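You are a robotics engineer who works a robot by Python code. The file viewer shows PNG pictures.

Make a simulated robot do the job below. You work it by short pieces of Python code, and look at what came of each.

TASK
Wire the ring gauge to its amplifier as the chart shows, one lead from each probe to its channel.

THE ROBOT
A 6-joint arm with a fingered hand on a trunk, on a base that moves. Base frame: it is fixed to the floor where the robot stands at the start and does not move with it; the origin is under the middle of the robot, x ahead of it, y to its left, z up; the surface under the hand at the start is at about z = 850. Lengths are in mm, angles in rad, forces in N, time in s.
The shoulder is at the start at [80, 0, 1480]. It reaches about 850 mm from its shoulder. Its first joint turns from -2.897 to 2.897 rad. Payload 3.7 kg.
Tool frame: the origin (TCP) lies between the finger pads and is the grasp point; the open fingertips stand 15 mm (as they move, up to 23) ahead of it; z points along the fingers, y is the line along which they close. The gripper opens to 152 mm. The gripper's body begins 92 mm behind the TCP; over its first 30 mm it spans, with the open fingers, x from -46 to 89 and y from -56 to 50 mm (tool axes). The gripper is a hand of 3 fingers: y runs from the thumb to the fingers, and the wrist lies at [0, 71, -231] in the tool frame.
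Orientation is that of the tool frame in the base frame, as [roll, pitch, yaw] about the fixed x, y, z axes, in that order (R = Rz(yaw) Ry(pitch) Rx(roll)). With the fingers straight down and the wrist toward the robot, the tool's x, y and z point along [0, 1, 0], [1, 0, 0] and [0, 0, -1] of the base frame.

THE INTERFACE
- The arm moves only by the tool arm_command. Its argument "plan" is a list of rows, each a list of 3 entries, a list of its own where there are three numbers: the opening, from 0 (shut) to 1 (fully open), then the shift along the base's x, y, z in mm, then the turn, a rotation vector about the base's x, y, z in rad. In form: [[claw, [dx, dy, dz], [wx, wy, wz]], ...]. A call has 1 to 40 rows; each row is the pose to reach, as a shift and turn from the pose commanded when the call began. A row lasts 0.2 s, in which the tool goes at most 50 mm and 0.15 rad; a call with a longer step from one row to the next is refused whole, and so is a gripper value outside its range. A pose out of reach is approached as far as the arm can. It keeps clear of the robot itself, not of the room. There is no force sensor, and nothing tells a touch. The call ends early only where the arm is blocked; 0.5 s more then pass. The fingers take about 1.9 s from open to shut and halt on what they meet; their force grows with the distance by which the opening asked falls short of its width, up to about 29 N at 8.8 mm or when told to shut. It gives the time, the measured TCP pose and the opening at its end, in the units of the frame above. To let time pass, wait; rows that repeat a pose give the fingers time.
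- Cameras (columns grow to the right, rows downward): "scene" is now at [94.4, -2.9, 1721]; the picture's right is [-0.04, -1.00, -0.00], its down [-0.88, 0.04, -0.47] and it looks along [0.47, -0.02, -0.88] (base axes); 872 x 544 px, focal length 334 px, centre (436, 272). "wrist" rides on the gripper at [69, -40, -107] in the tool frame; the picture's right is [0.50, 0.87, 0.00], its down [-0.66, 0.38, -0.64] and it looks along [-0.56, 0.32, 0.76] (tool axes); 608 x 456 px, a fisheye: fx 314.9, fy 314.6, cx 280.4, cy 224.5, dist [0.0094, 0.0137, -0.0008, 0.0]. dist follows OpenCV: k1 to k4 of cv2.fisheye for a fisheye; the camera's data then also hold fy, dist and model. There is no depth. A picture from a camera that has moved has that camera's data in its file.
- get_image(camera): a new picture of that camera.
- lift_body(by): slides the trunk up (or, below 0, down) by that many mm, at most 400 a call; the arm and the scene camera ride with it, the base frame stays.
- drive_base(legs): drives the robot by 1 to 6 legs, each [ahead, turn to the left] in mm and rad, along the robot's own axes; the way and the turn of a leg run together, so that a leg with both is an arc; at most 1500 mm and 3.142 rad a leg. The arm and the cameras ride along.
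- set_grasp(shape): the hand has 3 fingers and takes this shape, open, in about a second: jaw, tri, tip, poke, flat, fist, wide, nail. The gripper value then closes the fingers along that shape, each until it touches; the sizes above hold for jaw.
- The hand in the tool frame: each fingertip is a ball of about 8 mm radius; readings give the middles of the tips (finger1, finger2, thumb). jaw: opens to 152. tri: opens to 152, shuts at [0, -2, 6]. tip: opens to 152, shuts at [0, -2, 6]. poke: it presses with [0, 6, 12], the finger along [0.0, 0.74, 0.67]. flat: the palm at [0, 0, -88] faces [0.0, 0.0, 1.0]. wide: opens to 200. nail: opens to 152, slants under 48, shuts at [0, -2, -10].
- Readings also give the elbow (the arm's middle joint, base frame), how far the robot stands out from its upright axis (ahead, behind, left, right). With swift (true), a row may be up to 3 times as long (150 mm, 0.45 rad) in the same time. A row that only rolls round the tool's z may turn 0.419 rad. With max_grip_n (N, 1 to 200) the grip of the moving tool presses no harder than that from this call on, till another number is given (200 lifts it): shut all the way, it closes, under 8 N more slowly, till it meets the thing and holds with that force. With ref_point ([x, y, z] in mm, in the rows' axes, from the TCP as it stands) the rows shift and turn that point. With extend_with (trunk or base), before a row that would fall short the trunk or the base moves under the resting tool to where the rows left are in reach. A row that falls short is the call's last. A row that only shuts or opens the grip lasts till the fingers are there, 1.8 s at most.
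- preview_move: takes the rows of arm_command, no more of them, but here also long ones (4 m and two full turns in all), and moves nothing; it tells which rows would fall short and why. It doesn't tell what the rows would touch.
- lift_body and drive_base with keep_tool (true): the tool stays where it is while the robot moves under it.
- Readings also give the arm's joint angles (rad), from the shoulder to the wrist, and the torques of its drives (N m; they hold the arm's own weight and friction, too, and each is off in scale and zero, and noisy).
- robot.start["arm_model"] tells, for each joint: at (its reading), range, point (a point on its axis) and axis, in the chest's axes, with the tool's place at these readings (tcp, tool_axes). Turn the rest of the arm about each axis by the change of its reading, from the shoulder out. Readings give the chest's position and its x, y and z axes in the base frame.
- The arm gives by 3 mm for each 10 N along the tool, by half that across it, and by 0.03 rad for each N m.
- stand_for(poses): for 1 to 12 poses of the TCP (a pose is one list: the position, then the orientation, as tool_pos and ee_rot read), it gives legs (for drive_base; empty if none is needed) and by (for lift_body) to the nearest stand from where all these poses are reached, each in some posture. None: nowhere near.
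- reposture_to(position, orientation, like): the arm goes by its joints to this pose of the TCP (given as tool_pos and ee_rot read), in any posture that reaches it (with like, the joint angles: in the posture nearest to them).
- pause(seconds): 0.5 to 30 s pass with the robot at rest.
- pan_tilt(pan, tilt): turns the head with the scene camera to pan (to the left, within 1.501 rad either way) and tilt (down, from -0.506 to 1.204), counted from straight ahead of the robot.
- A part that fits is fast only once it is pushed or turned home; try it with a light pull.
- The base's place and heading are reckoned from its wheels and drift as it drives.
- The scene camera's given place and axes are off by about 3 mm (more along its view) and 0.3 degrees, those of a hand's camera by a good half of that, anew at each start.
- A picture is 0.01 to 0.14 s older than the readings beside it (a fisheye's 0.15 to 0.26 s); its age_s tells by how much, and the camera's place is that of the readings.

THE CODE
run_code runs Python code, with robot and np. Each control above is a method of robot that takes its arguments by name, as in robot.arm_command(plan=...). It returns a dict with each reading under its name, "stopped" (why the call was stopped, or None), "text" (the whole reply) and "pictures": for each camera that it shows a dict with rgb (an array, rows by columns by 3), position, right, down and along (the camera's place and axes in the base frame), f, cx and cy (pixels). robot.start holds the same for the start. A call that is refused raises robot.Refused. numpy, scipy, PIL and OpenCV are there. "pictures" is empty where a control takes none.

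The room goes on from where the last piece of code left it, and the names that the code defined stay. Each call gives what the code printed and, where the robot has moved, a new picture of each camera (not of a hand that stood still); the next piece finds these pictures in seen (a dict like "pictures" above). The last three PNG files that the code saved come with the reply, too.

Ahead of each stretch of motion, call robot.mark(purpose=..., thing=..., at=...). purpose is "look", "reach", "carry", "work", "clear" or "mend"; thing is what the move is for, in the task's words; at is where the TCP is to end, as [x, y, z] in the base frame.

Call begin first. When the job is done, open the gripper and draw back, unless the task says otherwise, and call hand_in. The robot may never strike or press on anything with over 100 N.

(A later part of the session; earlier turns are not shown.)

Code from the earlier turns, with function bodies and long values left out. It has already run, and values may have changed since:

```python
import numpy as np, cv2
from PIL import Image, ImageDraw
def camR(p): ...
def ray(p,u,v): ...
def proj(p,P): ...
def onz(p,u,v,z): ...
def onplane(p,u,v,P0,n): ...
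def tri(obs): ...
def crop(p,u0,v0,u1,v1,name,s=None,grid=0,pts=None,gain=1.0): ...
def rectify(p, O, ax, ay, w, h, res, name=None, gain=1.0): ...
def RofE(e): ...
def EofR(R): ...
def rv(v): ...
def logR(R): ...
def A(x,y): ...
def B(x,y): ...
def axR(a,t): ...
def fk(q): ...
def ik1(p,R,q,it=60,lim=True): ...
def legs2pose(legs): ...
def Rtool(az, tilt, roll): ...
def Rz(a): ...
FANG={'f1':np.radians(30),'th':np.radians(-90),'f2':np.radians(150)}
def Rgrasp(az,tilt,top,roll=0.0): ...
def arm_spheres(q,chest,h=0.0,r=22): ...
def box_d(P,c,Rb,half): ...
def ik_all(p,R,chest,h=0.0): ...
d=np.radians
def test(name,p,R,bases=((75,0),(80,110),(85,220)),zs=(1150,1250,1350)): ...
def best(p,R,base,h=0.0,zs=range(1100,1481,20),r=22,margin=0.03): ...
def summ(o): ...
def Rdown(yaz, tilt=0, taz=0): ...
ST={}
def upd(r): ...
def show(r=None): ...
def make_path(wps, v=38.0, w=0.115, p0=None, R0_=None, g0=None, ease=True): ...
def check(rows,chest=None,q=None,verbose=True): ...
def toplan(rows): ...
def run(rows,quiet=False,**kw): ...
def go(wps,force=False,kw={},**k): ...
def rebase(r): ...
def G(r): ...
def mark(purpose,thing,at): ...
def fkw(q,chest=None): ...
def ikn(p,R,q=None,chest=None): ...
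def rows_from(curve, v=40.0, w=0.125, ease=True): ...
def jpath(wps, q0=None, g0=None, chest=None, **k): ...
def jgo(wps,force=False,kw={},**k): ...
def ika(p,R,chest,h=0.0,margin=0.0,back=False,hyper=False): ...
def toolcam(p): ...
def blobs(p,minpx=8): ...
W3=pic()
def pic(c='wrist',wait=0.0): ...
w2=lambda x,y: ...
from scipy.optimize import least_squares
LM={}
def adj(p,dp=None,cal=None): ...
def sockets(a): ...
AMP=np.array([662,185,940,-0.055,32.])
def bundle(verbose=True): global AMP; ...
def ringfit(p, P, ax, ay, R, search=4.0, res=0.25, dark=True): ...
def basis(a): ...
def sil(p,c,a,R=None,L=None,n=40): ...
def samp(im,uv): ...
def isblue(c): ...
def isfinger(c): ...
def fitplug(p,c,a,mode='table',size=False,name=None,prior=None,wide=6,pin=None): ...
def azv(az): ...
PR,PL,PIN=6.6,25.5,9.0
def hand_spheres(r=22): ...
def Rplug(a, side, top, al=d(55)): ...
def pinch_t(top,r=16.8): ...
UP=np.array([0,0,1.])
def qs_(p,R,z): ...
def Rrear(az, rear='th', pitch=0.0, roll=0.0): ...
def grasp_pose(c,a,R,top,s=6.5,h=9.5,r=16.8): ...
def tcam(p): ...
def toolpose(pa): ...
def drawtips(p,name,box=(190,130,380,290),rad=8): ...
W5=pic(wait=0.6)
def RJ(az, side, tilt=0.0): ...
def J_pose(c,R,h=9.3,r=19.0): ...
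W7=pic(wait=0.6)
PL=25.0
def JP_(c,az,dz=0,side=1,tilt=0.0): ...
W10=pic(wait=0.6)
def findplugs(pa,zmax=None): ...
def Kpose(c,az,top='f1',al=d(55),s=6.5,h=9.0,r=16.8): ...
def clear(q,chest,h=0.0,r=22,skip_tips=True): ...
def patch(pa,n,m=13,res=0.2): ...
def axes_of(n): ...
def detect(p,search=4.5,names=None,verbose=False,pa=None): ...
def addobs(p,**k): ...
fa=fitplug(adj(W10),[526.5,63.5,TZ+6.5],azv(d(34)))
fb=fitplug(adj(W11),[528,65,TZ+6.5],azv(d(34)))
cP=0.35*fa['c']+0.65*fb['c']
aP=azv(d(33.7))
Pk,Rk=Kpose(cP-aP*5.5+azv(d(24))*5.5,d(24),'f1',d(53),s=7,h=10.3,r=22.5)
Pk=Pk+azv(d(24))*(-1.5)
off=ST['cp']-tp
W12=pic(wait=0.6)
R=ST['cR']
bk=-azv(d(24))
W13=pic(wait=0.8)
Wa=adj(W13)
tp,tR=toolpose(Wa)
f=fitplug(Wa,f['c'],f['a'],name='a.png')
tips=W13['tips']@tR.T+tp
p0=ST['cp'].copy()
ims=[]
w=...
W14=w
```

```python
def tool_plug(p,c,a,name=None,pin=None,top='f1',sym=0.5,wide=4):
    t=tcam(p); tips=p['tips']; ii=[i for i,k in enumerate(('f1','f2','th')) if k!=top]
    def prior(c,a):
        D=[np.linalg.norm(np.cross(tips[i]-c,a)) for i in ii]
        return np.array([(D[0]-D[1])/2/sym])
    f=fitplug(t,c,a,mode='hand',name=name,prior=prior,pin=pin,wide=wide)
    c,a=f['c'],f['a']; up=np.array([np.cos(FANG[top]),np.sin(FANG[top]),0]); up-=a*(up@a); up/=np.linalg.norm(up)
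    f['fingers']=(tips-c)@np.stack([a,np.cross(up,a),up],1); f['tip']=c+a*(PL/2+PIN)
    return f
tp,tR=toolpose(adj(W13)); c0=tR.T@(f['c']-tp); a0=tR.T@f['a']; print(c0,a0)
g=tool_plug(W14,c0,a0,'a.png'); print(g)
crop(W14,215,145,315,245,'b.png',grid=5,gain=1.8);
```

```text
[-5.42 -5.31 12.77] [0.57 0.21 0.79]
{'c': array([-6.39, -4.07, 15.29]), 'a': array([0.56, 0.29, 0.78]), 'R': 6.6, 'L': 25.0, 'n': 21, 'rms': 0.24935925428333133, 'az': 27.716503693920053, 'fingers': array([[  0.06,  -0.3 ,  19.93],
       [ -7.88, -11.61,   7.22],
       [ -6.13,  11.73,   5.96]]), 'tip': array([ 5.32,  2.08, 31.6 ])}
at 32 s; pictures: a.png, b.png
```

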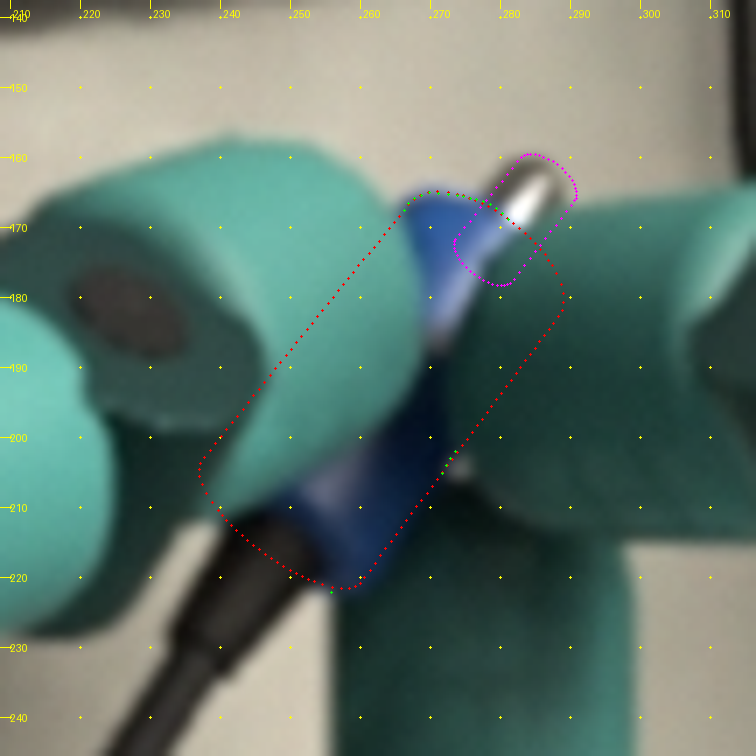

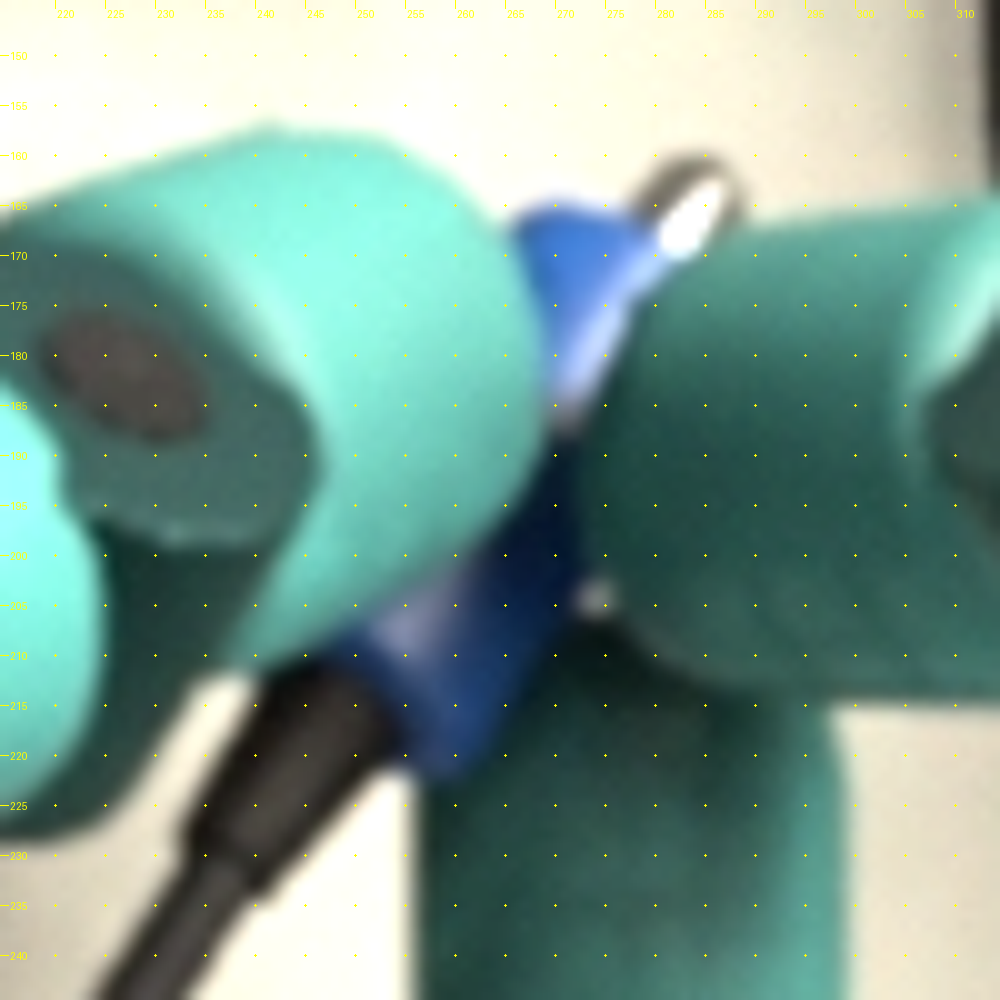

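```python
mark('mend','first lead',p0)
fw=azv(d(24))
go([(p0+[0,0,0.5],R,None)],force=True,v=20,kw=dict(quiet=True))
run([(p0+[0,0,0.5],R,G(20))],quiet=True)
run([(p0+fw*2+[0,0,-2.0],R,G(20))])
W15=pic(wait=0.8); W15['id']='W15'; print(addobs(W15)); Wa=adj(W15); tp,tR=toolpose(Wa); print(tp,ST['cp']-tp)
f=fitplug(Wa,f['c'],f['a'],name='a.png'); print(f)
tips=W15['tips']@tR.T+tp; print(tips,(tips-f['c'])@np.stack([f['a'],np.cross(UP,f['a']),UP],1))
drawtips(W15,'b.png')
```

```text
rows 3 q end [ 0.23 -0.06  1.38  0.79 -1.39 -0.07] min q5 -1.48 min q3 1.38 {'amp': (108, 17, 0), 'chart': (8, 13, 2), 'gauge': (23, 24, 2), 'wall': (517, 13, 0), 'table': (11, 24, 2), 'ring': (26, 24, 1)}
t 35.1 p [525.2, 61.3, 870.5] e [2.561, -0.761, 1.178] gap 24.9 tips [[16.2, 9.1, 4.9], [-16.6, 10.3, 5.2], [0.4, -18.9, 5.9]] 
  q [0.232, -0.065, 0.0, 1.388, 0.782, -1.4, -0.059] tau [1.12, 6.08, -0.61, 4.01, 0.12, 0.34, 0.12] chest [70.6, -0.2, 1478.7] stop None
  err [-1.76 -0.99  3.4 ] [-0.  0. -0.]
['s10', 's8', 's9']
[525.13  61.76 870.25] [ 1.83  0.54 -3.16]
{'c': array([530.24,  68.17, 856.5 ]), 'a': array([0.84, 0.55, 0.  ]), 'R': 6.6, 'L': 25.0, 'n': 80, 'rms': 0.3088239182752114, 'az': 33.34966544241143}
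[[538.88  68.08 882.1 ]
 [530.79  45.42 859.76]
 [517.7   76.58 859.43]] [[  7.17  -4.82  25.6 ]
 [-12.04 -19.3    3.26]
 [ -5.84  13.92   2.93]]
at 35 s; pictures: scene, wrist, a.png, b.png
```

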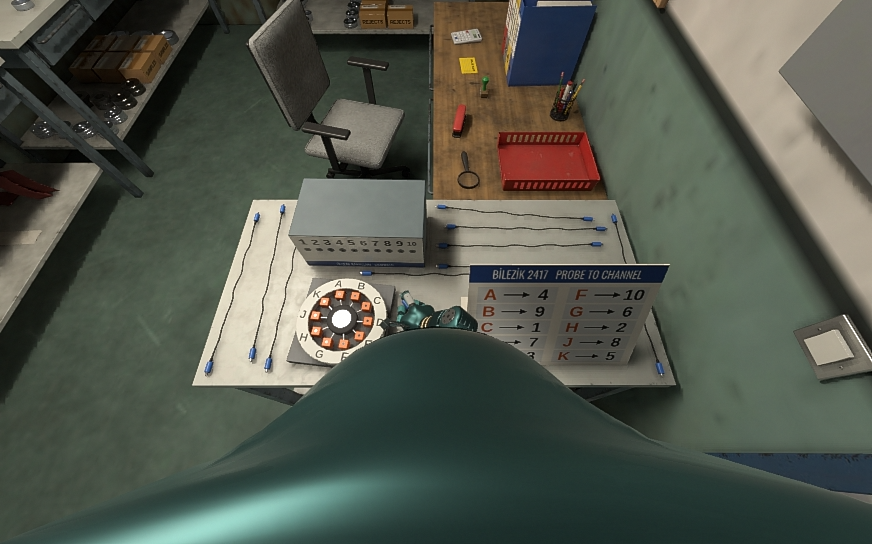

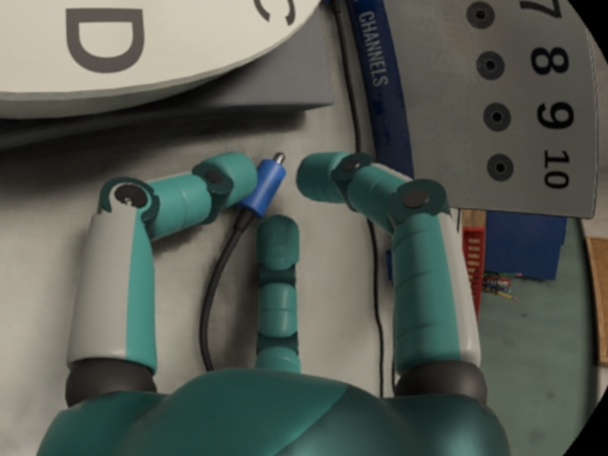

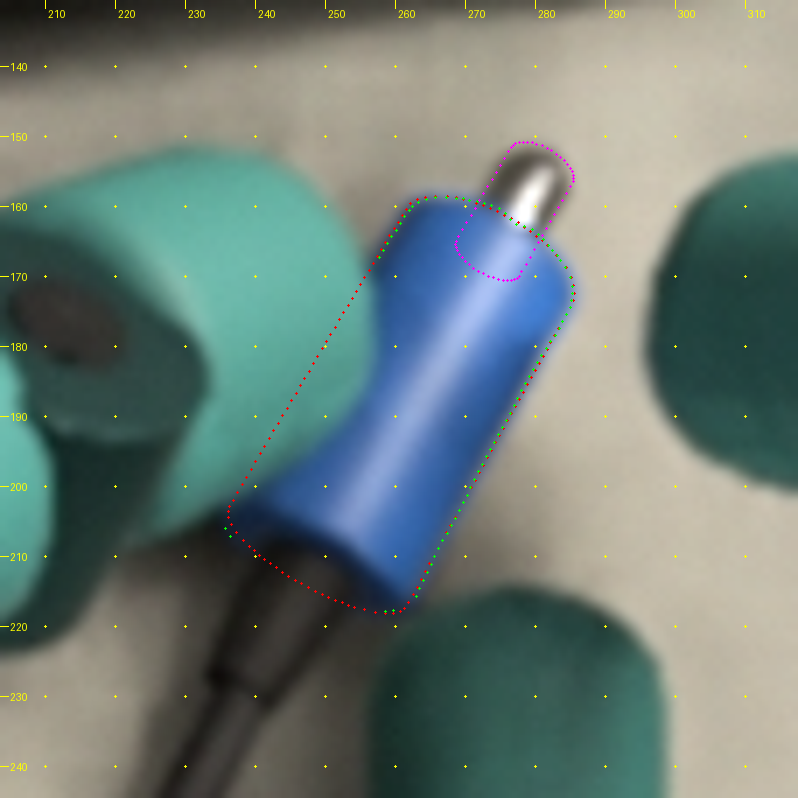

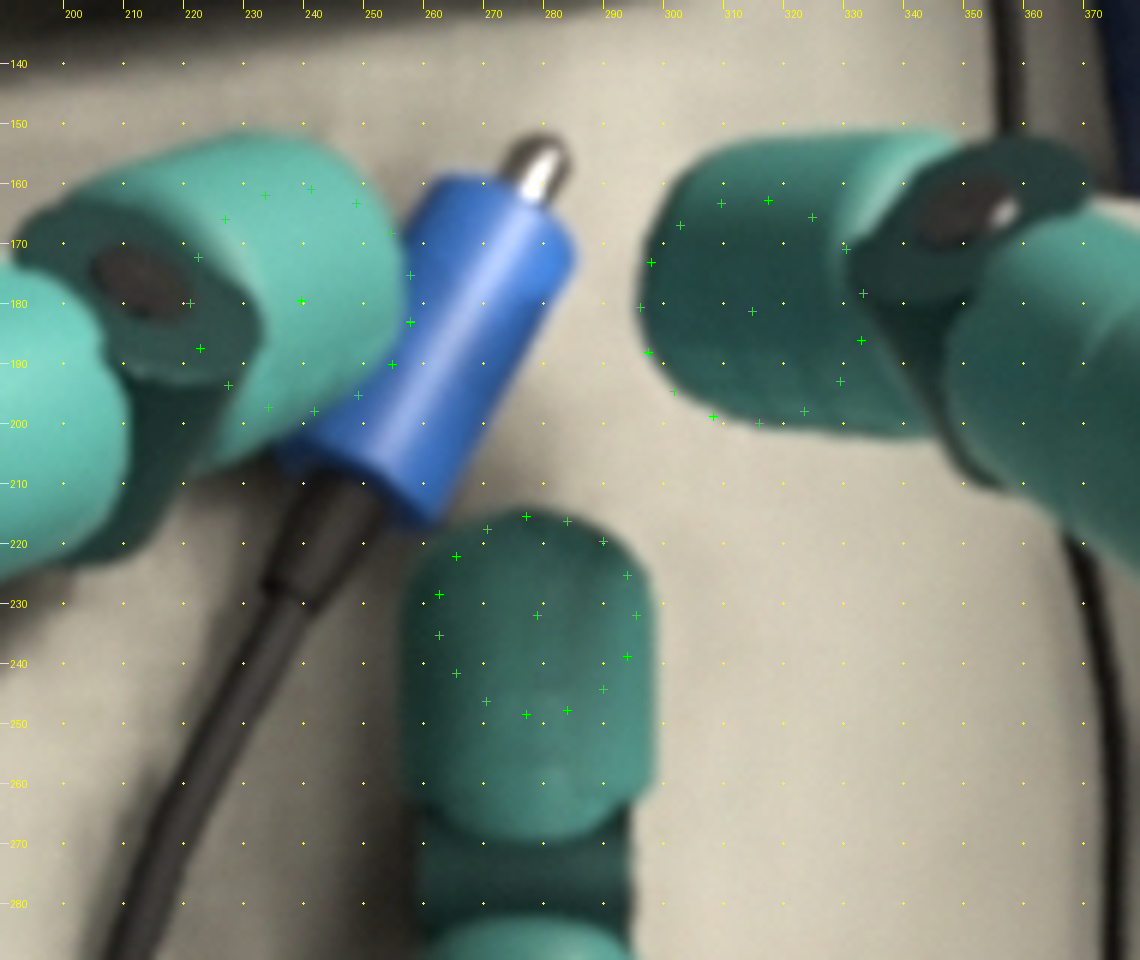

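```python
p1=ST['cp'].copy(); a=f['a']; lf=np.cross(UP,a)
p2=p1+a*4.0+lf*2.0
run([(p1+a*1+[0,0,2],R,G(20)),(p2+[0,0,2],R,G(20)),(p2+[0,0,-1.0],R,G(20)),(p2+[0,0,-2.5],R,G(17.5)),(p2+[0,0,-3.5],R,G(14))],max_grip_n=12)
W16=pic(wait=0.8); W16['id']='W16'; print(addobs(W16)); Wa=adj(W16); tp,tR=toolpose(Wa); print(tp,ST['cp']-tp)
f=fitplug(Wa,f['c'],f['a'],name='a.png'); print(f)
tips=W16['tips']@tR.T+tp; print(tips,(tips-f['c'])@np.stack([f['a'],np.cross(UP,f['a']),UP],1))
c0=tR.T@(f['c']-tp); a0=tR.T@f['a']
mark('carry','first lead',ST['cp']+[0,0,40])
p0=ST['cp'].copy()
run([(p0+[0,0,7],R,G(14)),(p0+[0,0,18],R,G(14)),(p0+[0,0,32],R,G(14)),(p0+[0,0,45],R,G(14))])
W17=pic(wait=0.8); W17['id']='W17'; addobs(W17)
g=tool_plug(W17,c0,a0,'b.png'); print(c0,a0,g)
```

```text
t 36.6 p [526.5, 66.8, 867.9] e [2.558, -0.763, 1.176] gap 18.4 tips [[3.9, 2.1, 0.6], [-13.0, 7.2, 4.2], [0.9, -14.1, 5.4]] 
  q [0.213, -0.059, 0.0, 1.372, 0.787, -1.377, -0.056] tau [0.77, 6.52, -0.64, 3.41, -0.14, 0.16, 0.26] chest [70.5, -0.2, 1478.7] stop None
  err [-2.7   0.64  4.3 ] [-0.    0.   -0.01]
['s10', 's7', 's8', 's9']
[526.67  65.55 868.13] [ 2.53  0.61 -4.53]
{'c': array([526.38,  71.46, 856.5 ]), 'a': array([1.  , 0.08, 0.  ]), 'R': 6.6, 'L': 25.0, 'n': 23, 'rms': 0.6368323045539953, 'az': 4.748856971146866}
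[[529.5   66.96 871.29]
 [530.65  53.35 859.54]
 [522.03  77.31 859.82]] [[  2.74  -4.74  14.79]
 [  2.76 -18.4    3.04]
 [ -3.85   6.19   3.32]]
t 37.9 p [526.8, 66.8, 912.6] e [2.559, -0.758, 1.177] gap 17.5 tips [[7.7, 4.7, 2.9], [-13.1, 7.7, 4.6], [0.2, -14.7, 4.9]] 
  q [0.211, -0.103, 0.0, 1.593, 0.768, -1.504, 0.075] tau [0.84, 7.23, -0.68, 5.29, 0.74, 0.33, -0.08] chest [71.4, -0.4, 1480.2] stop None
  err [-2.4   0.64  4.  ] [-0.  0. -0.]
[-4.11 -8.8   8.71] [0.33 0.57 0.75] {'c': array([-8.59, -7.71, 16.29]), 'a': array([0.49, 0.61, 0.63]), 'R': 6.6, 'L': 25.0, 'n': 25, 'rms': 0.9928182910078324, 'az': 51.40290309605273, 'fingers': array([[  7.08,  -7.9 ,  22.05],
       [ -0.13, -19.03,   5.67],
       [ -7.12,   4.81,  13.49]]), 'tip': array([ 1.61,  5.08, 29.45])}
at 38 s; pictures: scene, wrist, a.png, b.png
```

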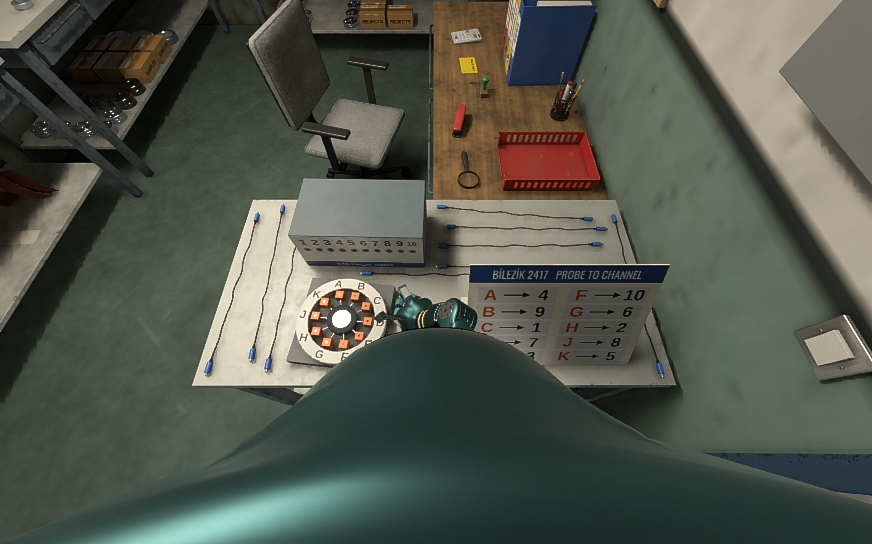

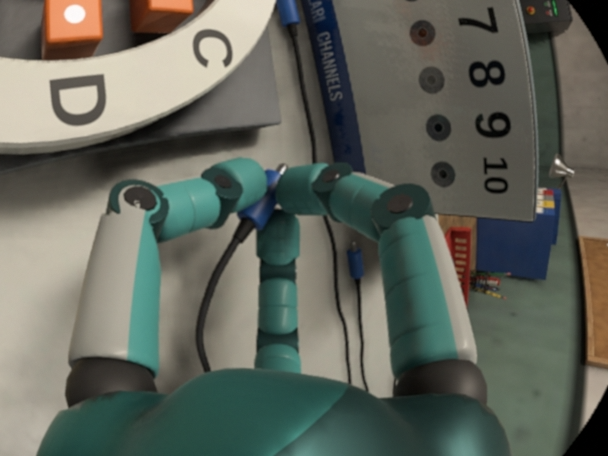

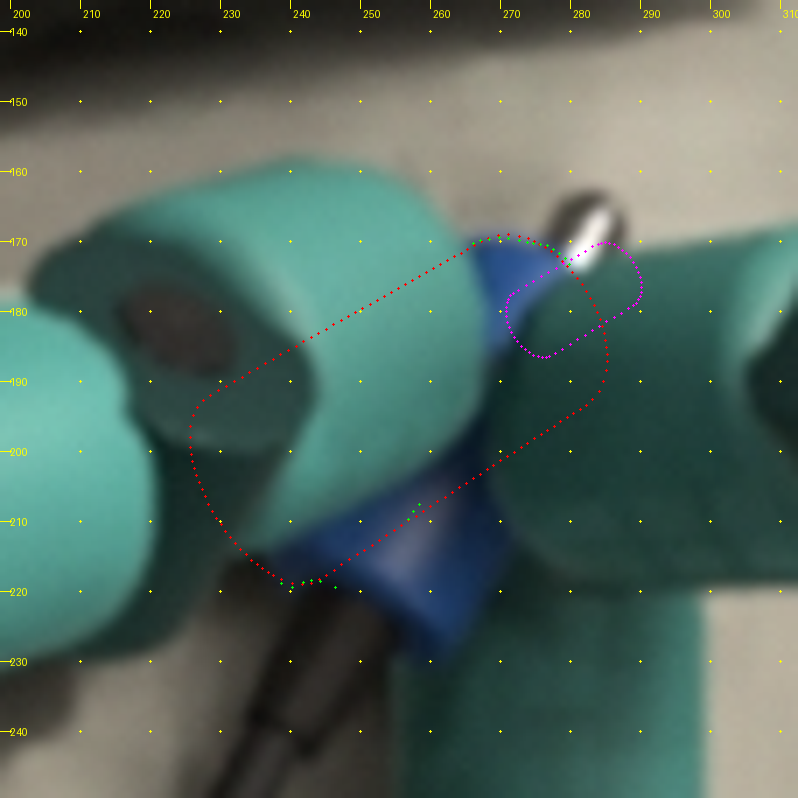

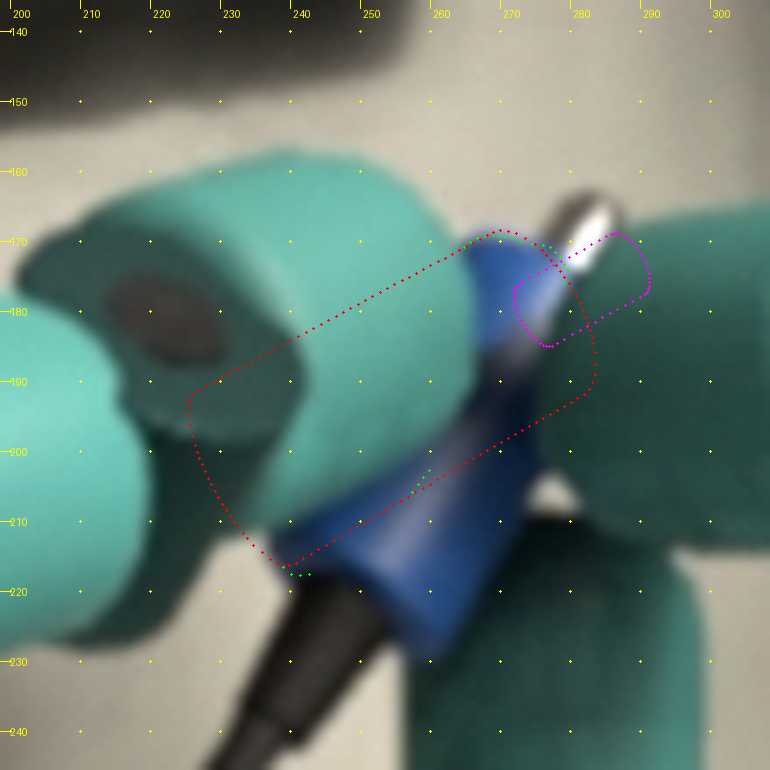

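```python
lib9=r'''
DIM=dict(R=6.55,L=24.6,pin=8.3,pr=2.45,rl=10.0,r0=3.8,r1=2.7)
def parts(D):
    h=D['L']/2; pr=D['pr']; e=h+D['pin']-pr
    return dict(body=[(-h,D['R']),(h,D['R'])],pin=[(h,pr)]+[(e+pr*np.sin(t),pr*np.cos(t)) for t in np.radians([0,18,36,54,72,86])],rel=[(-h,D['r0']),(-h-D['rl'],D['r1'])])
NTH=32
def partpts(c,a,prof,uvb):
    t=np.linspace(0,2*np.pi,NTH,endpoint=False); ring=np.cos(t)[:,None]*uvb[0]+np.sin(t)[:,None]*uvb[1]
    return np.concatenate([c+a*x+r*ring for x,r in prof])
def outline(p,P):
    uv=proj(p,P); h=cv2.convexHull(uv.astype(np.float32),returnPoints=False).ravel(); cen=uv.mean(0); o=[]
    for i,j in zip(h,np.roll(h,-1)):
        e=uv[j]-uv[i]; l=np.linalg.norm(e)
        if l<1e-4: continue
        m=np.array([e[1],-e[0]])/l
        if m@(uv[i]-cen)<0: m=-m
        k=max(1,int(round(l/1.2)))
        for s_ in (np.arange(k)+.5)/k: o.append((i,j,s_,min(1,l/k/1.2),m[0],m[1]))
    return np.array(o),uv[h].astype(np.float32)
def bluish(c): return (c[...,2]>c[...,1]*1.10+2)&(c[...,2]>c[...,0]*1.12+2)
def fingerish(c): return (c[...,1]>c[...,0]*1.2+2)&(c[...,2]<c[...,1]*1.10+2)
def fit2(p,c,a,mode='table',free=(),name=None,prior=None,wide=4,keys=None,use=('body','pin','rel'),gain=1.5,extra=None,iters=9):
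    im=p['rgb'].astype(float); c=np.array(c,float); a=np.array(a,float); a/=np.linalg.norm(a); D=dict(DIM); EE=[]; res=np.zeros(1)
    for it in range(iters):
        ub=basis(a); PP={k:partpts(c,a,v,ub) for k,v in parts(D).items()}; OL={k:outline(p,v) for k,v in PP.items()}
        rng=wide if it<4 else 1.75; ts=np.arange(-rng-3,rng+3.01,0.25); sel=[]
        for k in use:
            O=OL[k][0]; I,J=O[:,0].astype(int),O[:,1].astype(int); P=PP[k][I]*(1-O[:,2:3])+PP[k][J]*O[:,2:3]; N=O[:,4:6]; uv=proj(p,P)
            prof=samp(im,uv[:,None]+N[:,None]*ts[None,:,None]); bl=bluish(prof); fi=fingerish(prof)
            for i in range(len(uv)):
                if any(cv2.pointPolygonTest(OL[k2][1],(float(uv[i,0]),float(uv[i,1])),True)>-1.5 for k2 in OL if k2!=k): continue
                if k=='body':
                    tr=[m for m in np.where(bl[i,:-1]&~bl[i,1:])[0] if 10<=m<len(ts)-11 and not bl[i,m+1:m+10].any() and bl[i,m-9:m].all()]
                    if not tr: continue
                    m=min(tr,key=lambda m:abs(ts[m])); co=prof[i,m+10]
                    if fi[i,m+10]:
                        if (P[i]-np.asarray(p['position']))@(P[i]-np.asarray(p['position']))<0 or not(mode=='hand' and 258<uv[i,0]<297 and uv[i,1]>205): continue
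                        y=prof[i,m-9:m+11,2]-prof[i,m-9:m+11,1]
                    else:
                        x=prof[i,m-9:m+11]; y=x[:,2]-0.5*(x[:,0]+x[:,1])*(co[2]+3)/(0.5*(co[0]+co[1])+3)
                    if y[0]-y[-1]<6: continue
                    y=(y-y[-1])/(y[0]-y[-1]); j=np.where((y[:-1]>=.5)&(y[1:]<.5))[0]
                    if not len(j): continue
                    j=j[-1]; t=ts[m-9+j]+0.25*(y[j]-.5)/(y[j]-y[j+1]); w=1.0
                else:
                    if k=='rel' and abs(N[i]@((proj(p,c+a)-proj(p,c))/np.linalg.norm(proj(p,c+a)-proj(p,c))))>0.5: continue
                    y=prof[i].mean(1); gr=(y[4:]-y[:-4]); lo=10; hi=len(gr)-10; m=lo+int(gr[lo:hi].argmax())
                    if m in(lo,hi-1) or gr[m]<5 or gr[m]<0.07*y[m+2] or fi[i,m-4:m+12].any() or bl[i,m-2:m+10].any(): continue
                    t=ts[m+2]+0.125*(gr[m-1]-gr[m+1])/(gr[m-1]-2*gr[m]+gr[m+1]-1e-9); w=1.0 if k=='pin' else 0.5
                sel.append((k,I[i],J[i],O[i,2],np.sqrt(O[i,3])*w,N[i],uv[i]+N[i]*t))
        if len(sel)<6 and not keys: print('too few edges',len(sel)); break
        EE=np.array([q[6] for q in sel]).reshape(-1,2); N=np.array([q[5] for q in sel]).reshape(-1,2); Wt=np.array([q[4] for q in sel])
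        def mv(x):
            if mode=='table': Rr=Rz(x[2]/20); cc=c+[x[0],x[1],0]
            else: Rr=rv((ub[0]*x[3]+ub[1]*x[4])/20); cc=c+x[:3]
            D2=dict(D)
            for n_,k in enumerate(free): D2[k]+=x[5+n_]
            return cc,Rr,D2
        def f(x,raw=False):
            cc,Rr,D2=mv(x); a2=Rr@a; Q={k:partpts(cc,a2,v,(Rr@ub[0],Rr@ub[1])) for k,v in parts(D2).items()}; r=[x*0.01]
            if sel:
                X=np.array([Q[q[0]][q[1]]*(1-q[3])+Q[q[0]][q[2]]*q[3] for q in sel]); e=((proj(p,X)-EE)*N).sum(1)
                if raw: return e
                r.append(e*Wt/0.6)
            elif raw: return np.zeros(1)
            if prior is not None: r.append(prior(cc,a2))
            for k,uv_ in (keys or {}).items():
                x_={'pin':D2['L']/2+D2['pin']-D2['pr'],'rel':-D2['L']/2-D2['rl'],'rear':-D2['L']/2,'front':D2['L']/2}[k]
                r.append(np.tile((proj(p,cc+a2*x_)-uv_)/0.7,2))
            return np.concatenate(r)
        s_=least_squares(f,np.zeros(5+len(free)),loss='soft_l1'); res=f(s_.x,True); c,Rr,D=mv(s_.x); a=Rr@a
    if name:
        m=proj(p,c); ub=basis(a); PP={k:partpts(c,a,v,ub) for k,v in parts(D).items()}
        hw=max(26,int(np.abs(proj(p,np.concatenate(list(PP.values())))-m).max()*1.25)); u0,v0=int(m[0]-hw),int(m[1]-hw); s=max(1,int(800/(2*hw)))
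        I=crop(p,u0,v0,u0+2*hw,v0+2*hw,None,s=s,grid=10,gain=gain); Dr=ImageDraw.Draw(I); T=lambda q:((q[0]-u0+.5)*s,(q[1]-v0+.5)*s)
        for k,P in PP.items():
            h=outline(p,P)[1]; Dr.line([T(q) for q in h]+[T(h[0])],fill=(255,0,0) if k=='body' else (255,0,255))
        for q in EE: x,y=T(q); Dr.ellipse([x-1.5,y-1.5,x+1.5,y+1.5],fill=(0,255,0))
        for q in (extra if extra is not None else []): x,y=T(q); Dr.ellipse([x-1.5,y-1.5,x+1.5,y+1.5],fill=(255,255,0))
        if isinstance(name,str): I.save(name)
        else: name.append(I)
    o=dict(c=c,a=a,n=len(EE),rms=round(float(np.sqrt((res**2).mean())),2),az=float(np.degrees(np.arctan2(a[1],a[0]))))
    o.update({k:round(float(D[k]),2) for k in free}); return o
def tool_plug(p,c,a,name=None,top='f1',sym=0.4,wide=3,keys=None,aw=0.15,**kw):
    t=tcam(p); tips=p['tips']; ii=[i for i,k in enumerate(('f1','f2','th')) if k!=top]; a0=np.array(a,float); c0=np.array(c,float)
    def prior(c,a):
        D=[np.linalg.norm(np.cross(tips[i]-c,a)) for i in ii]
        return np.r_[(D[0]-D[1])/2/sym,(np.mean(D)-13.6)/1.0,(a-a0)/aw]
    f=fit2(t,c,a,mode='hand',name=name,prior=prior,keys=keys,wide=wide,**kw)
    c,a=f['c'],f['a']; up=np.array([np.cos(FANG[top]),np.sin(FANG[top]),0]); up-=a*(up@a); up/=np.linalg.norm(up)
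    f['fingers']=(tips-c)@np.stack([a,np.cross(up,a),up],1); f['tip']=c+a*(DIM['L']/2+DIM['pin']); f['up']=up
    f['alpha']=round(float(np.degrees(np.arcsin(a[2]))),1)
    return f
def tile(L,name,h=640):
    L=[I.resize((int(I.width*h/I.height),h)) for I in L]; o=Image.new('RGB',(sum(I.width for I in L),h)); x=0
    for I in L: o.paste(I,(x,0)); x+=I.width
    o.save(name)
'''
open('lib9.py','w').write(lib9); exec(lib9)
L_=[]
for w,c,az in ((W3,[570.3,46.1],91),(W5,[572,47.3],86),(W7,[569.5,59],93),(W10,[527.3,64],34),(W12,[526.9,64.6],34),(W15,[530.2,68.2],33)):
    print(w['id'],fit2(adj(w),c+[856.5],azv(d(az)),free=('R','L','pin','pr'),name=L_))
tile(L_[:3],'a.png',520); tile(L_[3:],'b.png',520)
```

```text
W3 {'c': array([570.23,  46.  , 856.5 ]), 'a': array([-0.04,  1.  ,  0.  ]), 'n': 121, 'rms': 0.26, 'az': 92.11008087051101, 'R': 6.76, 'L': 24.72, 'pin': 9.74, 'pr': 3.43}
W5 {'c': array([572.23,  47.17, 856.5 ]), 'a': array([0.05, 1.  , 0.  ]), 'n': 153, 'rms': 0.39, 'az': 86.93168190571281, 'R': 7.16, 'L': 25.16, 'pin': 11.63, 'pr': 2.93}
W7 {'c': array([569.56,  58.85, 856.5 ]), 'a': array([-0.06,  1.  ,  0.  ]), 'n': 150, 'rms': 0.21, 'az': 93.36702084958114, 'R': 6.65, 'L': 24.85, 'pin': 9.22, 'pr': 2.6}
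W10 {'c': array([527.22,  63.85, 856.5 ]), 'a': array([0.83, 0.56, 0.  ]), 'n': 107, 'rms': 0.2, 'az': 33.735277803636, 'R': 6.64, 'L': 25.05, 'pin': 9.22, 'pr': 2.59}
W12 {'c': array([526.81,  64.55, 856.5 ]), 'a': array([0.83, 0.55, 0.  ]), 'n': 145, 'rms': 0.29, 'az': 33.60507792909019, 'R': 6.67, 'L': 25.02, 'pin': 9.71, 'pr': 2.58}
W15 {'c': array([530.09,  68.06, 856.5 ]), 'a': array([0.84, 0.55, 0.  ]), 'n': 130, 'rms': 0.28, 'az': 33.114445676770295, 'R': 6.63, 'L': 25.42, 'pin': 9.46, 'pr': 2.55}
Traceback (most recent call last):
  File "code40", line 104, in <module>
    tile(L_[:3],'a.png',520); tile(L_[3:],'b.png',520)
    ~~~~^^^^^^^^^^^^^^^^^^^^
ValueError: cannot write empty image
at 38 s; pictures: none, as the robot has not moved
```

```python
lib9=lib9.replace("    if name:\n","    if name is not None:\n").replace("DIM=dict(R=6.55,L=24.6,pin=8.3,pr=2.45,","DIM=dict(R=6.6,L=25.0,pin=9.3,pr=2.55,"); open('lib9.py','w').write(lib9); exec(lib9); PIN=9.3
L_=[]
for w,c,az in ((W7,[569.5,59],93),(W12,[526.9,64.6],34)):
    print(w['id'],fit2(adj(w),c+[856.5],azv(d(az)),free=('r0','r1'),name=L_))
tile(L_,'a.png')
L_=[]
cN=np.array([-5.5,-3.5,11.5]); aN=np.array([0.52,0.29,0.80])
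for w in (W14,W17):
    g=tool_plug(w,cN,aN,L_); print(g)
tile(L_,'b.png')
```

```text
W7 {'c': array([569.56,  58.8 , 856.5 ]), 'a': array([-0.06,  1.  ,  0.  ]), 'n': 151, 'rms': 0.2, 'az': 93.37981234919073, 'r0': 4.03, 'r1': 2.69}
W12 {'c': array([526.9,  64.6, 856.5]), 'a': array([0.83, 0.55, 0.  ]), 'n': 142, 'rms': 0.35, 'az': 33.62348730627753, 'r0': 3.87, 'r1': 2.63}
{'c': array([-6.01, -4.05, 14.46]), 'a': array([0.56, 0.26, 0.79]), 'n': 83, 'rms': 0.34, 'az': 25.08542798495256, 'fingers': array([[  0.07,  -0.1 ,  19.16],
       [ -7.9 , -11.46,   6.53],
       [ -5.49,  11.79,   4.81]]), 'tip': array([ 6.13,  1.63, 31.65]), 'up': array([ 0.66,  0.43, -0.61]), 'alpha': 52.0}
{'c': array([-5.82, -4.16,  9.6 ]), 'a': array([0.59, 0.21, 0.78]), 'n': 94, 'rms': 0.63, 'az': 19.568723926003877, 'fingers': array([[  4.59,   0.06,  16.88],
       [ -5.71, -13.05,   3.97],
       [ -2.33,  12.69,   1.74]]), 'tip': array([ 7.03,  0.41, 26.61]), 'up': array([ 0.64,  0.47, -0.61]), 'alpha': 51.3}
at 38 s; pictures: a.png, b.png
```

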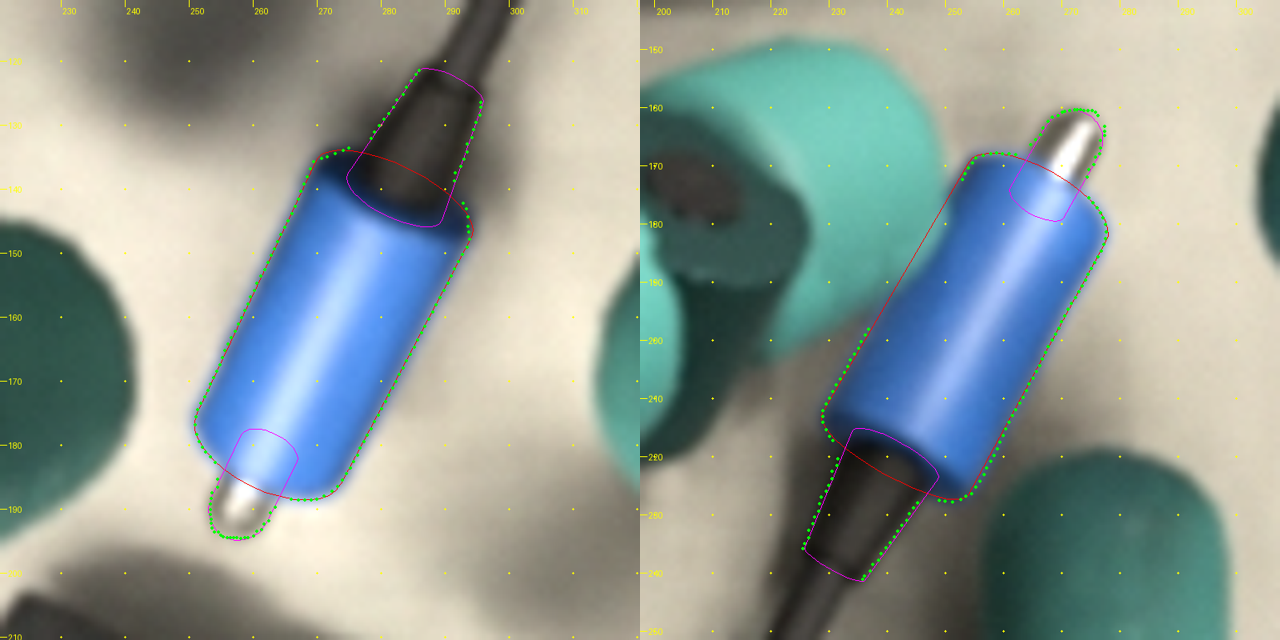

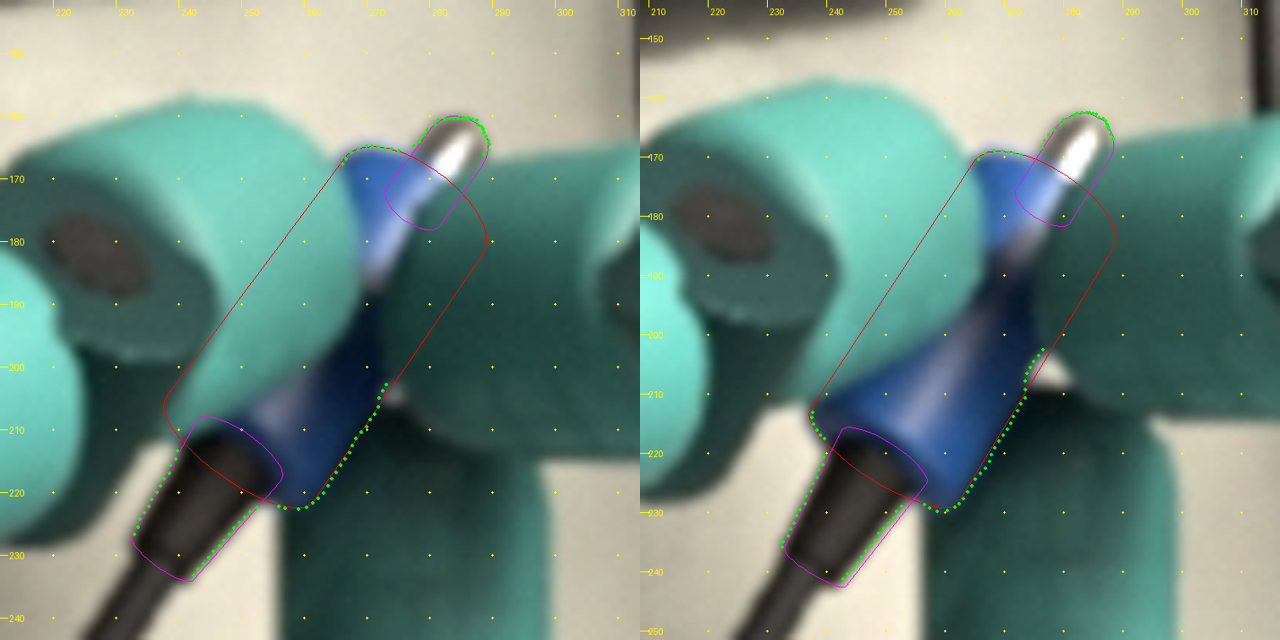

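```python
g1=g
def Rk_(az,al=53): return Rplug(azv(d(az)),UP,'f1',d(al))
mark('carry','first lead',[410,330,1010])
jgo([([510,110,975],Rk_(26),None),([410,330,1010],Rk_(45),None)],v=34)
S5=pic('scene',wait=0.8); W18=pic(); W18['id']='W18'; print(addobs(W18))
crop(S5,300,220,520,380,'a.png',grid=10)
for o in blobs(S5): 
    if o[1]<120 and o[0][1]>195: print(o,onz(adj(S5),*o[0],856.5))
```

```text
rows 11 q end [-0.75 -0.12  1.98  0.62 -1.39  0.75] min q5 -1.59 min q3 1.64 {'amp': (107, 17, 0), 'chart': (36, 13, 0), 'gauge': (43, 22, 0), 'wall': (527, 13, 0), 'table': (65, 24, 0), 'ring': (31, 23, 0)}
t 40.7 p [407.9, 331.9, 1014.9] e [2.56, -0.764, 1.543] gap 12.6 tips [[9.2, 4.7, 4.0], [-14.1, 7.6, 5.4], [-0.2, -13.7, 6.9]] 
  q [-0.752, -0.124, 0.0, 2.0, 0.618, -1.405, 0.775] tau [0.98, 6.85, -0.85, 5.76, 0.47, 0.63, -0.08] chest [71.5, -0.4, 1480.2] stop None
  err [-2.1  1.9  4.9] [ 0.  0. -0.]
['G', 'H']
(array([441.7 , 206.75]), np.int32(20)) [870.46 -51.39 856.5 ]
(array([282.5 , 209.07]), np.int32(14)) [882.72 467.52 856.5 ]
(array([256.81, 217.19]), np.int32(16)) [853.03 544.2  856.5 ]
(array([613.96, 218.25]), np.int32(24)) [ 800.5  -601.42  856.5 ]
(array([587.38, 218.59]), np.int32(29)) [ 802.77 -515.81  856.5 ]
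(array([450.59, 226.32]), np.int32(22)) [790.95 -75.51 856.5 ]
(array([600.07, 228.56]), np.int32(27)) [ 762.48 -545.79  856.5 ]
(array([596.04, 243.88]), np.int32(24)) [ 706.25 -517.65  856.5 ]
(array([442.65, 245.06]), np.int32(17)) [721.82 -46.74 856.5 ]
(array([442.68, 265.95]), np.int32(19)) [648.61 -43.03 856.5 ]
(array([366.94, 272.68]), np.int32(31)) [635.45 179.71 856.5 ]
(array([435.43, 283.52]), np.int32(21)) [591.63 -19.14 856.5 ]
(array([252.72, 353.28]), np.int32(25)) [410.5  462.42 856.5 ]
(array([209.1 , 367.03]), np.int32(29)) [379.78 565.56 856.5 ]
(array([659.6 , 367.92]), np.int32(50)) [ 328.89 -578.32  856.5 ]
(array([267.89, 366.56]), np.int32(9)) [374.64 416.55 856.5 ]
at 42 s; pictures: scene, wrist, a.png
```

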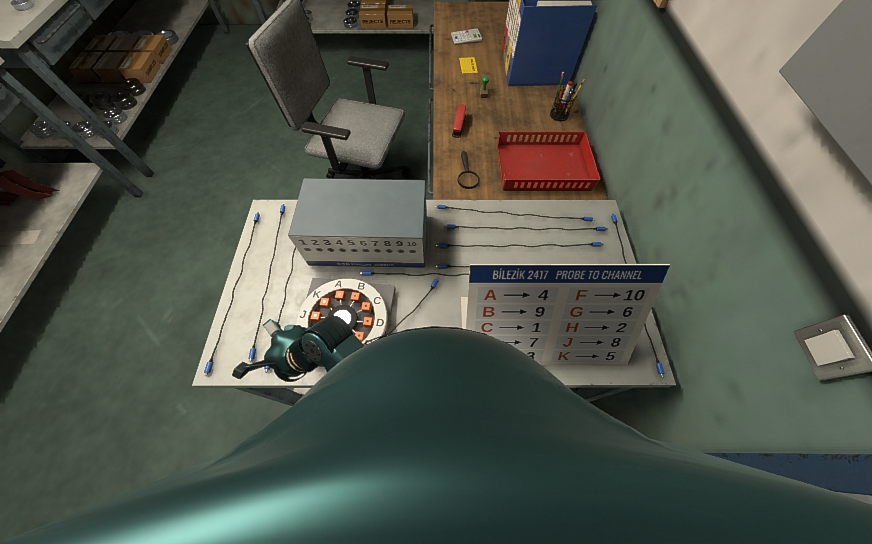

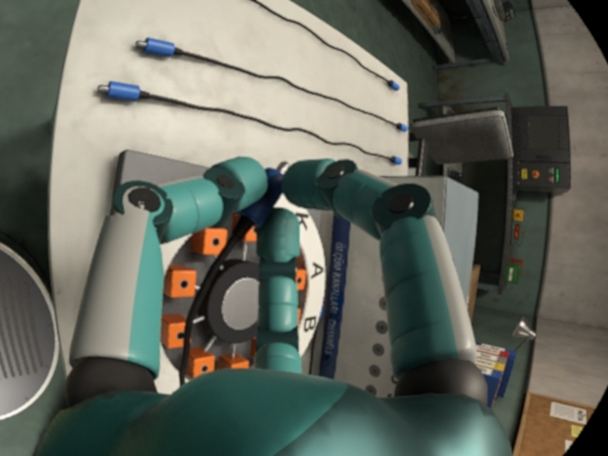

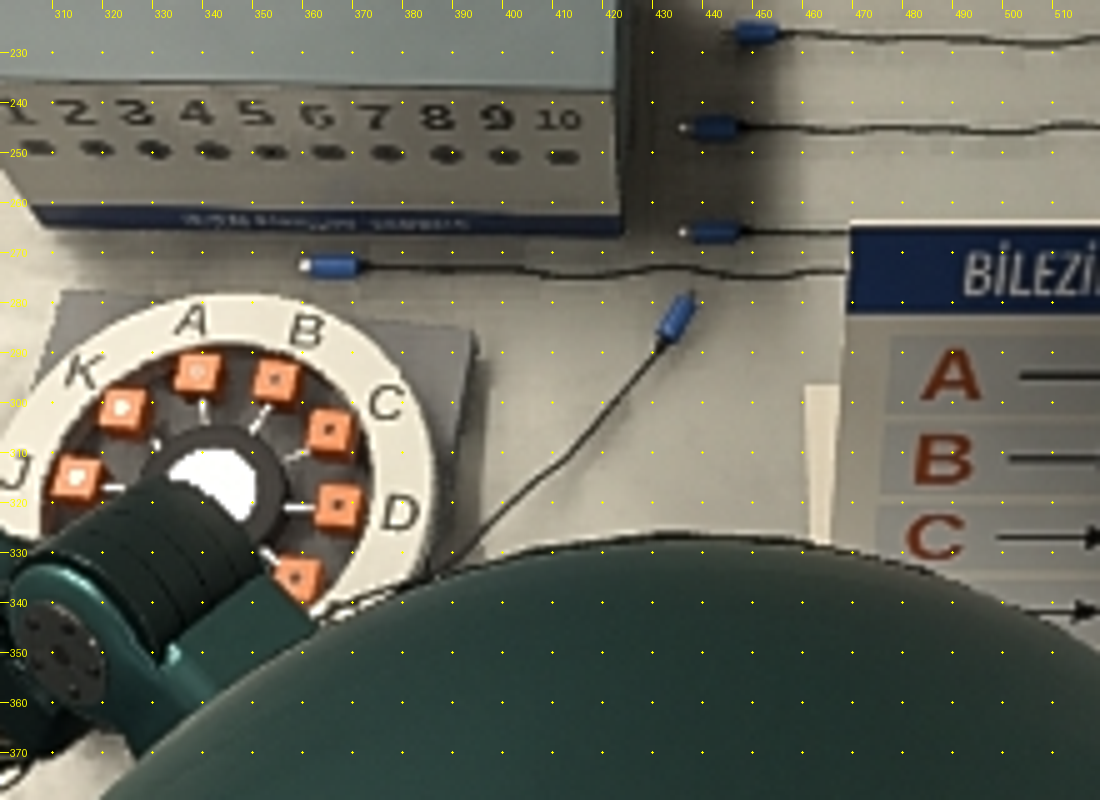

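```python
bundle(); NA=azv(AMP[3]); TA=azv(AMP[3]+np.pi/2)
L_=[]; g=tool_plug(W18,g1['c'],g1['a'],L_); print(g)
def frame(a,up):
    up=up-a*(up@a); up=up/np.linalg.norm(up); return np.stack([a,np.cross(up,a),up],1)
def ins_pose(g,P,A,S,dist):
    R=frame(np.asarray(A,float),np.asarray(S,float))@frame(g['a'],g['up']).T
    return np.asarray(P)-np.asarray(A)*dist-R@g['tip'],R
tp,tR=toolpose(adj(W18)); print('off',ST['cp']-tp,np.round(logR(ST['cR']@tR.T),4))
OFF=np.array([2.0,0,-3.0])
Pi,Ri=ins_pose(g,LM['s4'],NA,UP,14)
mark('carry','first lead to channel 4',ins_pose(g,LM['s4'],NA,UP,-9)[0])
jgo([(Pi+OFF-NA*45+[0,15,30],Rz(d(8))@Ri,None),(Pi+OFF,Ri,None)],v=34)
W19=pic(wait=0.8); W19['id']='W19'; print(addobs(W19))
g2=tool_plug(W19,g['c'],g['a'],L_); print(g2); tile(L_,'a.png')
```

```text
cal w [ 1.1   0.85 -2.66] [ 0.6  1.3 -0.7] s [-0.62 -1.72  0.2 ] [-0.9  0.4  0. ] b [-2.59  0.84 -0.  ] amp [657.2813, 186.4503, 943.8079, -0.0612, 31.9661]
W18 2 rms 0.04 max 0.06 H [-0.07 -0.41  0.05] [-0.9  0.1 -0.7]
{'c': array([-6.86, -3.75, 11.9 ]), 'a': array([0.64, 0.23, 0.74]), 'n': 84, 'rms': 0.62, 'az': 20.00776756513347, 'fingers': array([[  6.38,   1.95,  18.64],
       [ -6.76, -12.26,   5.26],
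       [ -1.74,  12.58,   2.63]]), 'tip': array([ 7.03,  1.3 , 27.93]), 'up': array([ 0.59,  0.46, -0.66]), 'alpha': 47.3}
off [ 2.97 -0.91 -3.83] [ 0. -0.  0.]
rows 10 q end [-0.62  0.27  1.35  0.09 -0.99  1.54] min q5 -1.39 min q3 1.35 {'amp': (19, 18, 9), 'chart': (225, 9, 9), 'gauge': (67, 23, 9), 'wall': (555, 6, 0), 'table': (95, 24, 9), 'ring': (47, 23, 9)}
t 44.6 p [621.3, 240.1, 957.6] e [2.528, -0.631, 0.594] gap 13.6 tips [[9.2, 4.7, 4.0], [-12.6, 8.5, 5.8], [-0.2, -13.7, 6.9]] 
  q [-0.621, 0.272, 0.0, 1.372, 0.084, -1.012, 1.546] tau [0.5, 12.64, -0.58, 6.39, -0.19, 0.73, -0.07] chest [71.4, -0.3, 1480.2] stop None
  err [-1.8   1.33  3.15] [-0.  0. -0.]
['K', 's2', 's3', 's4', 's7']
{'c': array([-5.71, -4.1 , 10.73]), 'a': array([0.62, 0.28, 0.73]), 'n': 77, 'rms': 0.5, 'az': 24.12277409122427, 'fingers': array([[  6.79,   0.47,  17.28],
       [ -4.39, -13.82,   4.5 ],
       [ -2.05,  11.38,   1.85]]), 'tip': array([ 7.85,  1.97, 26.69]), 'up': array([ 0.6 ,  0.42, -0.67]), 'alpha': 47.1}
at 45 s; pictures: scene, wrist, a.png
```

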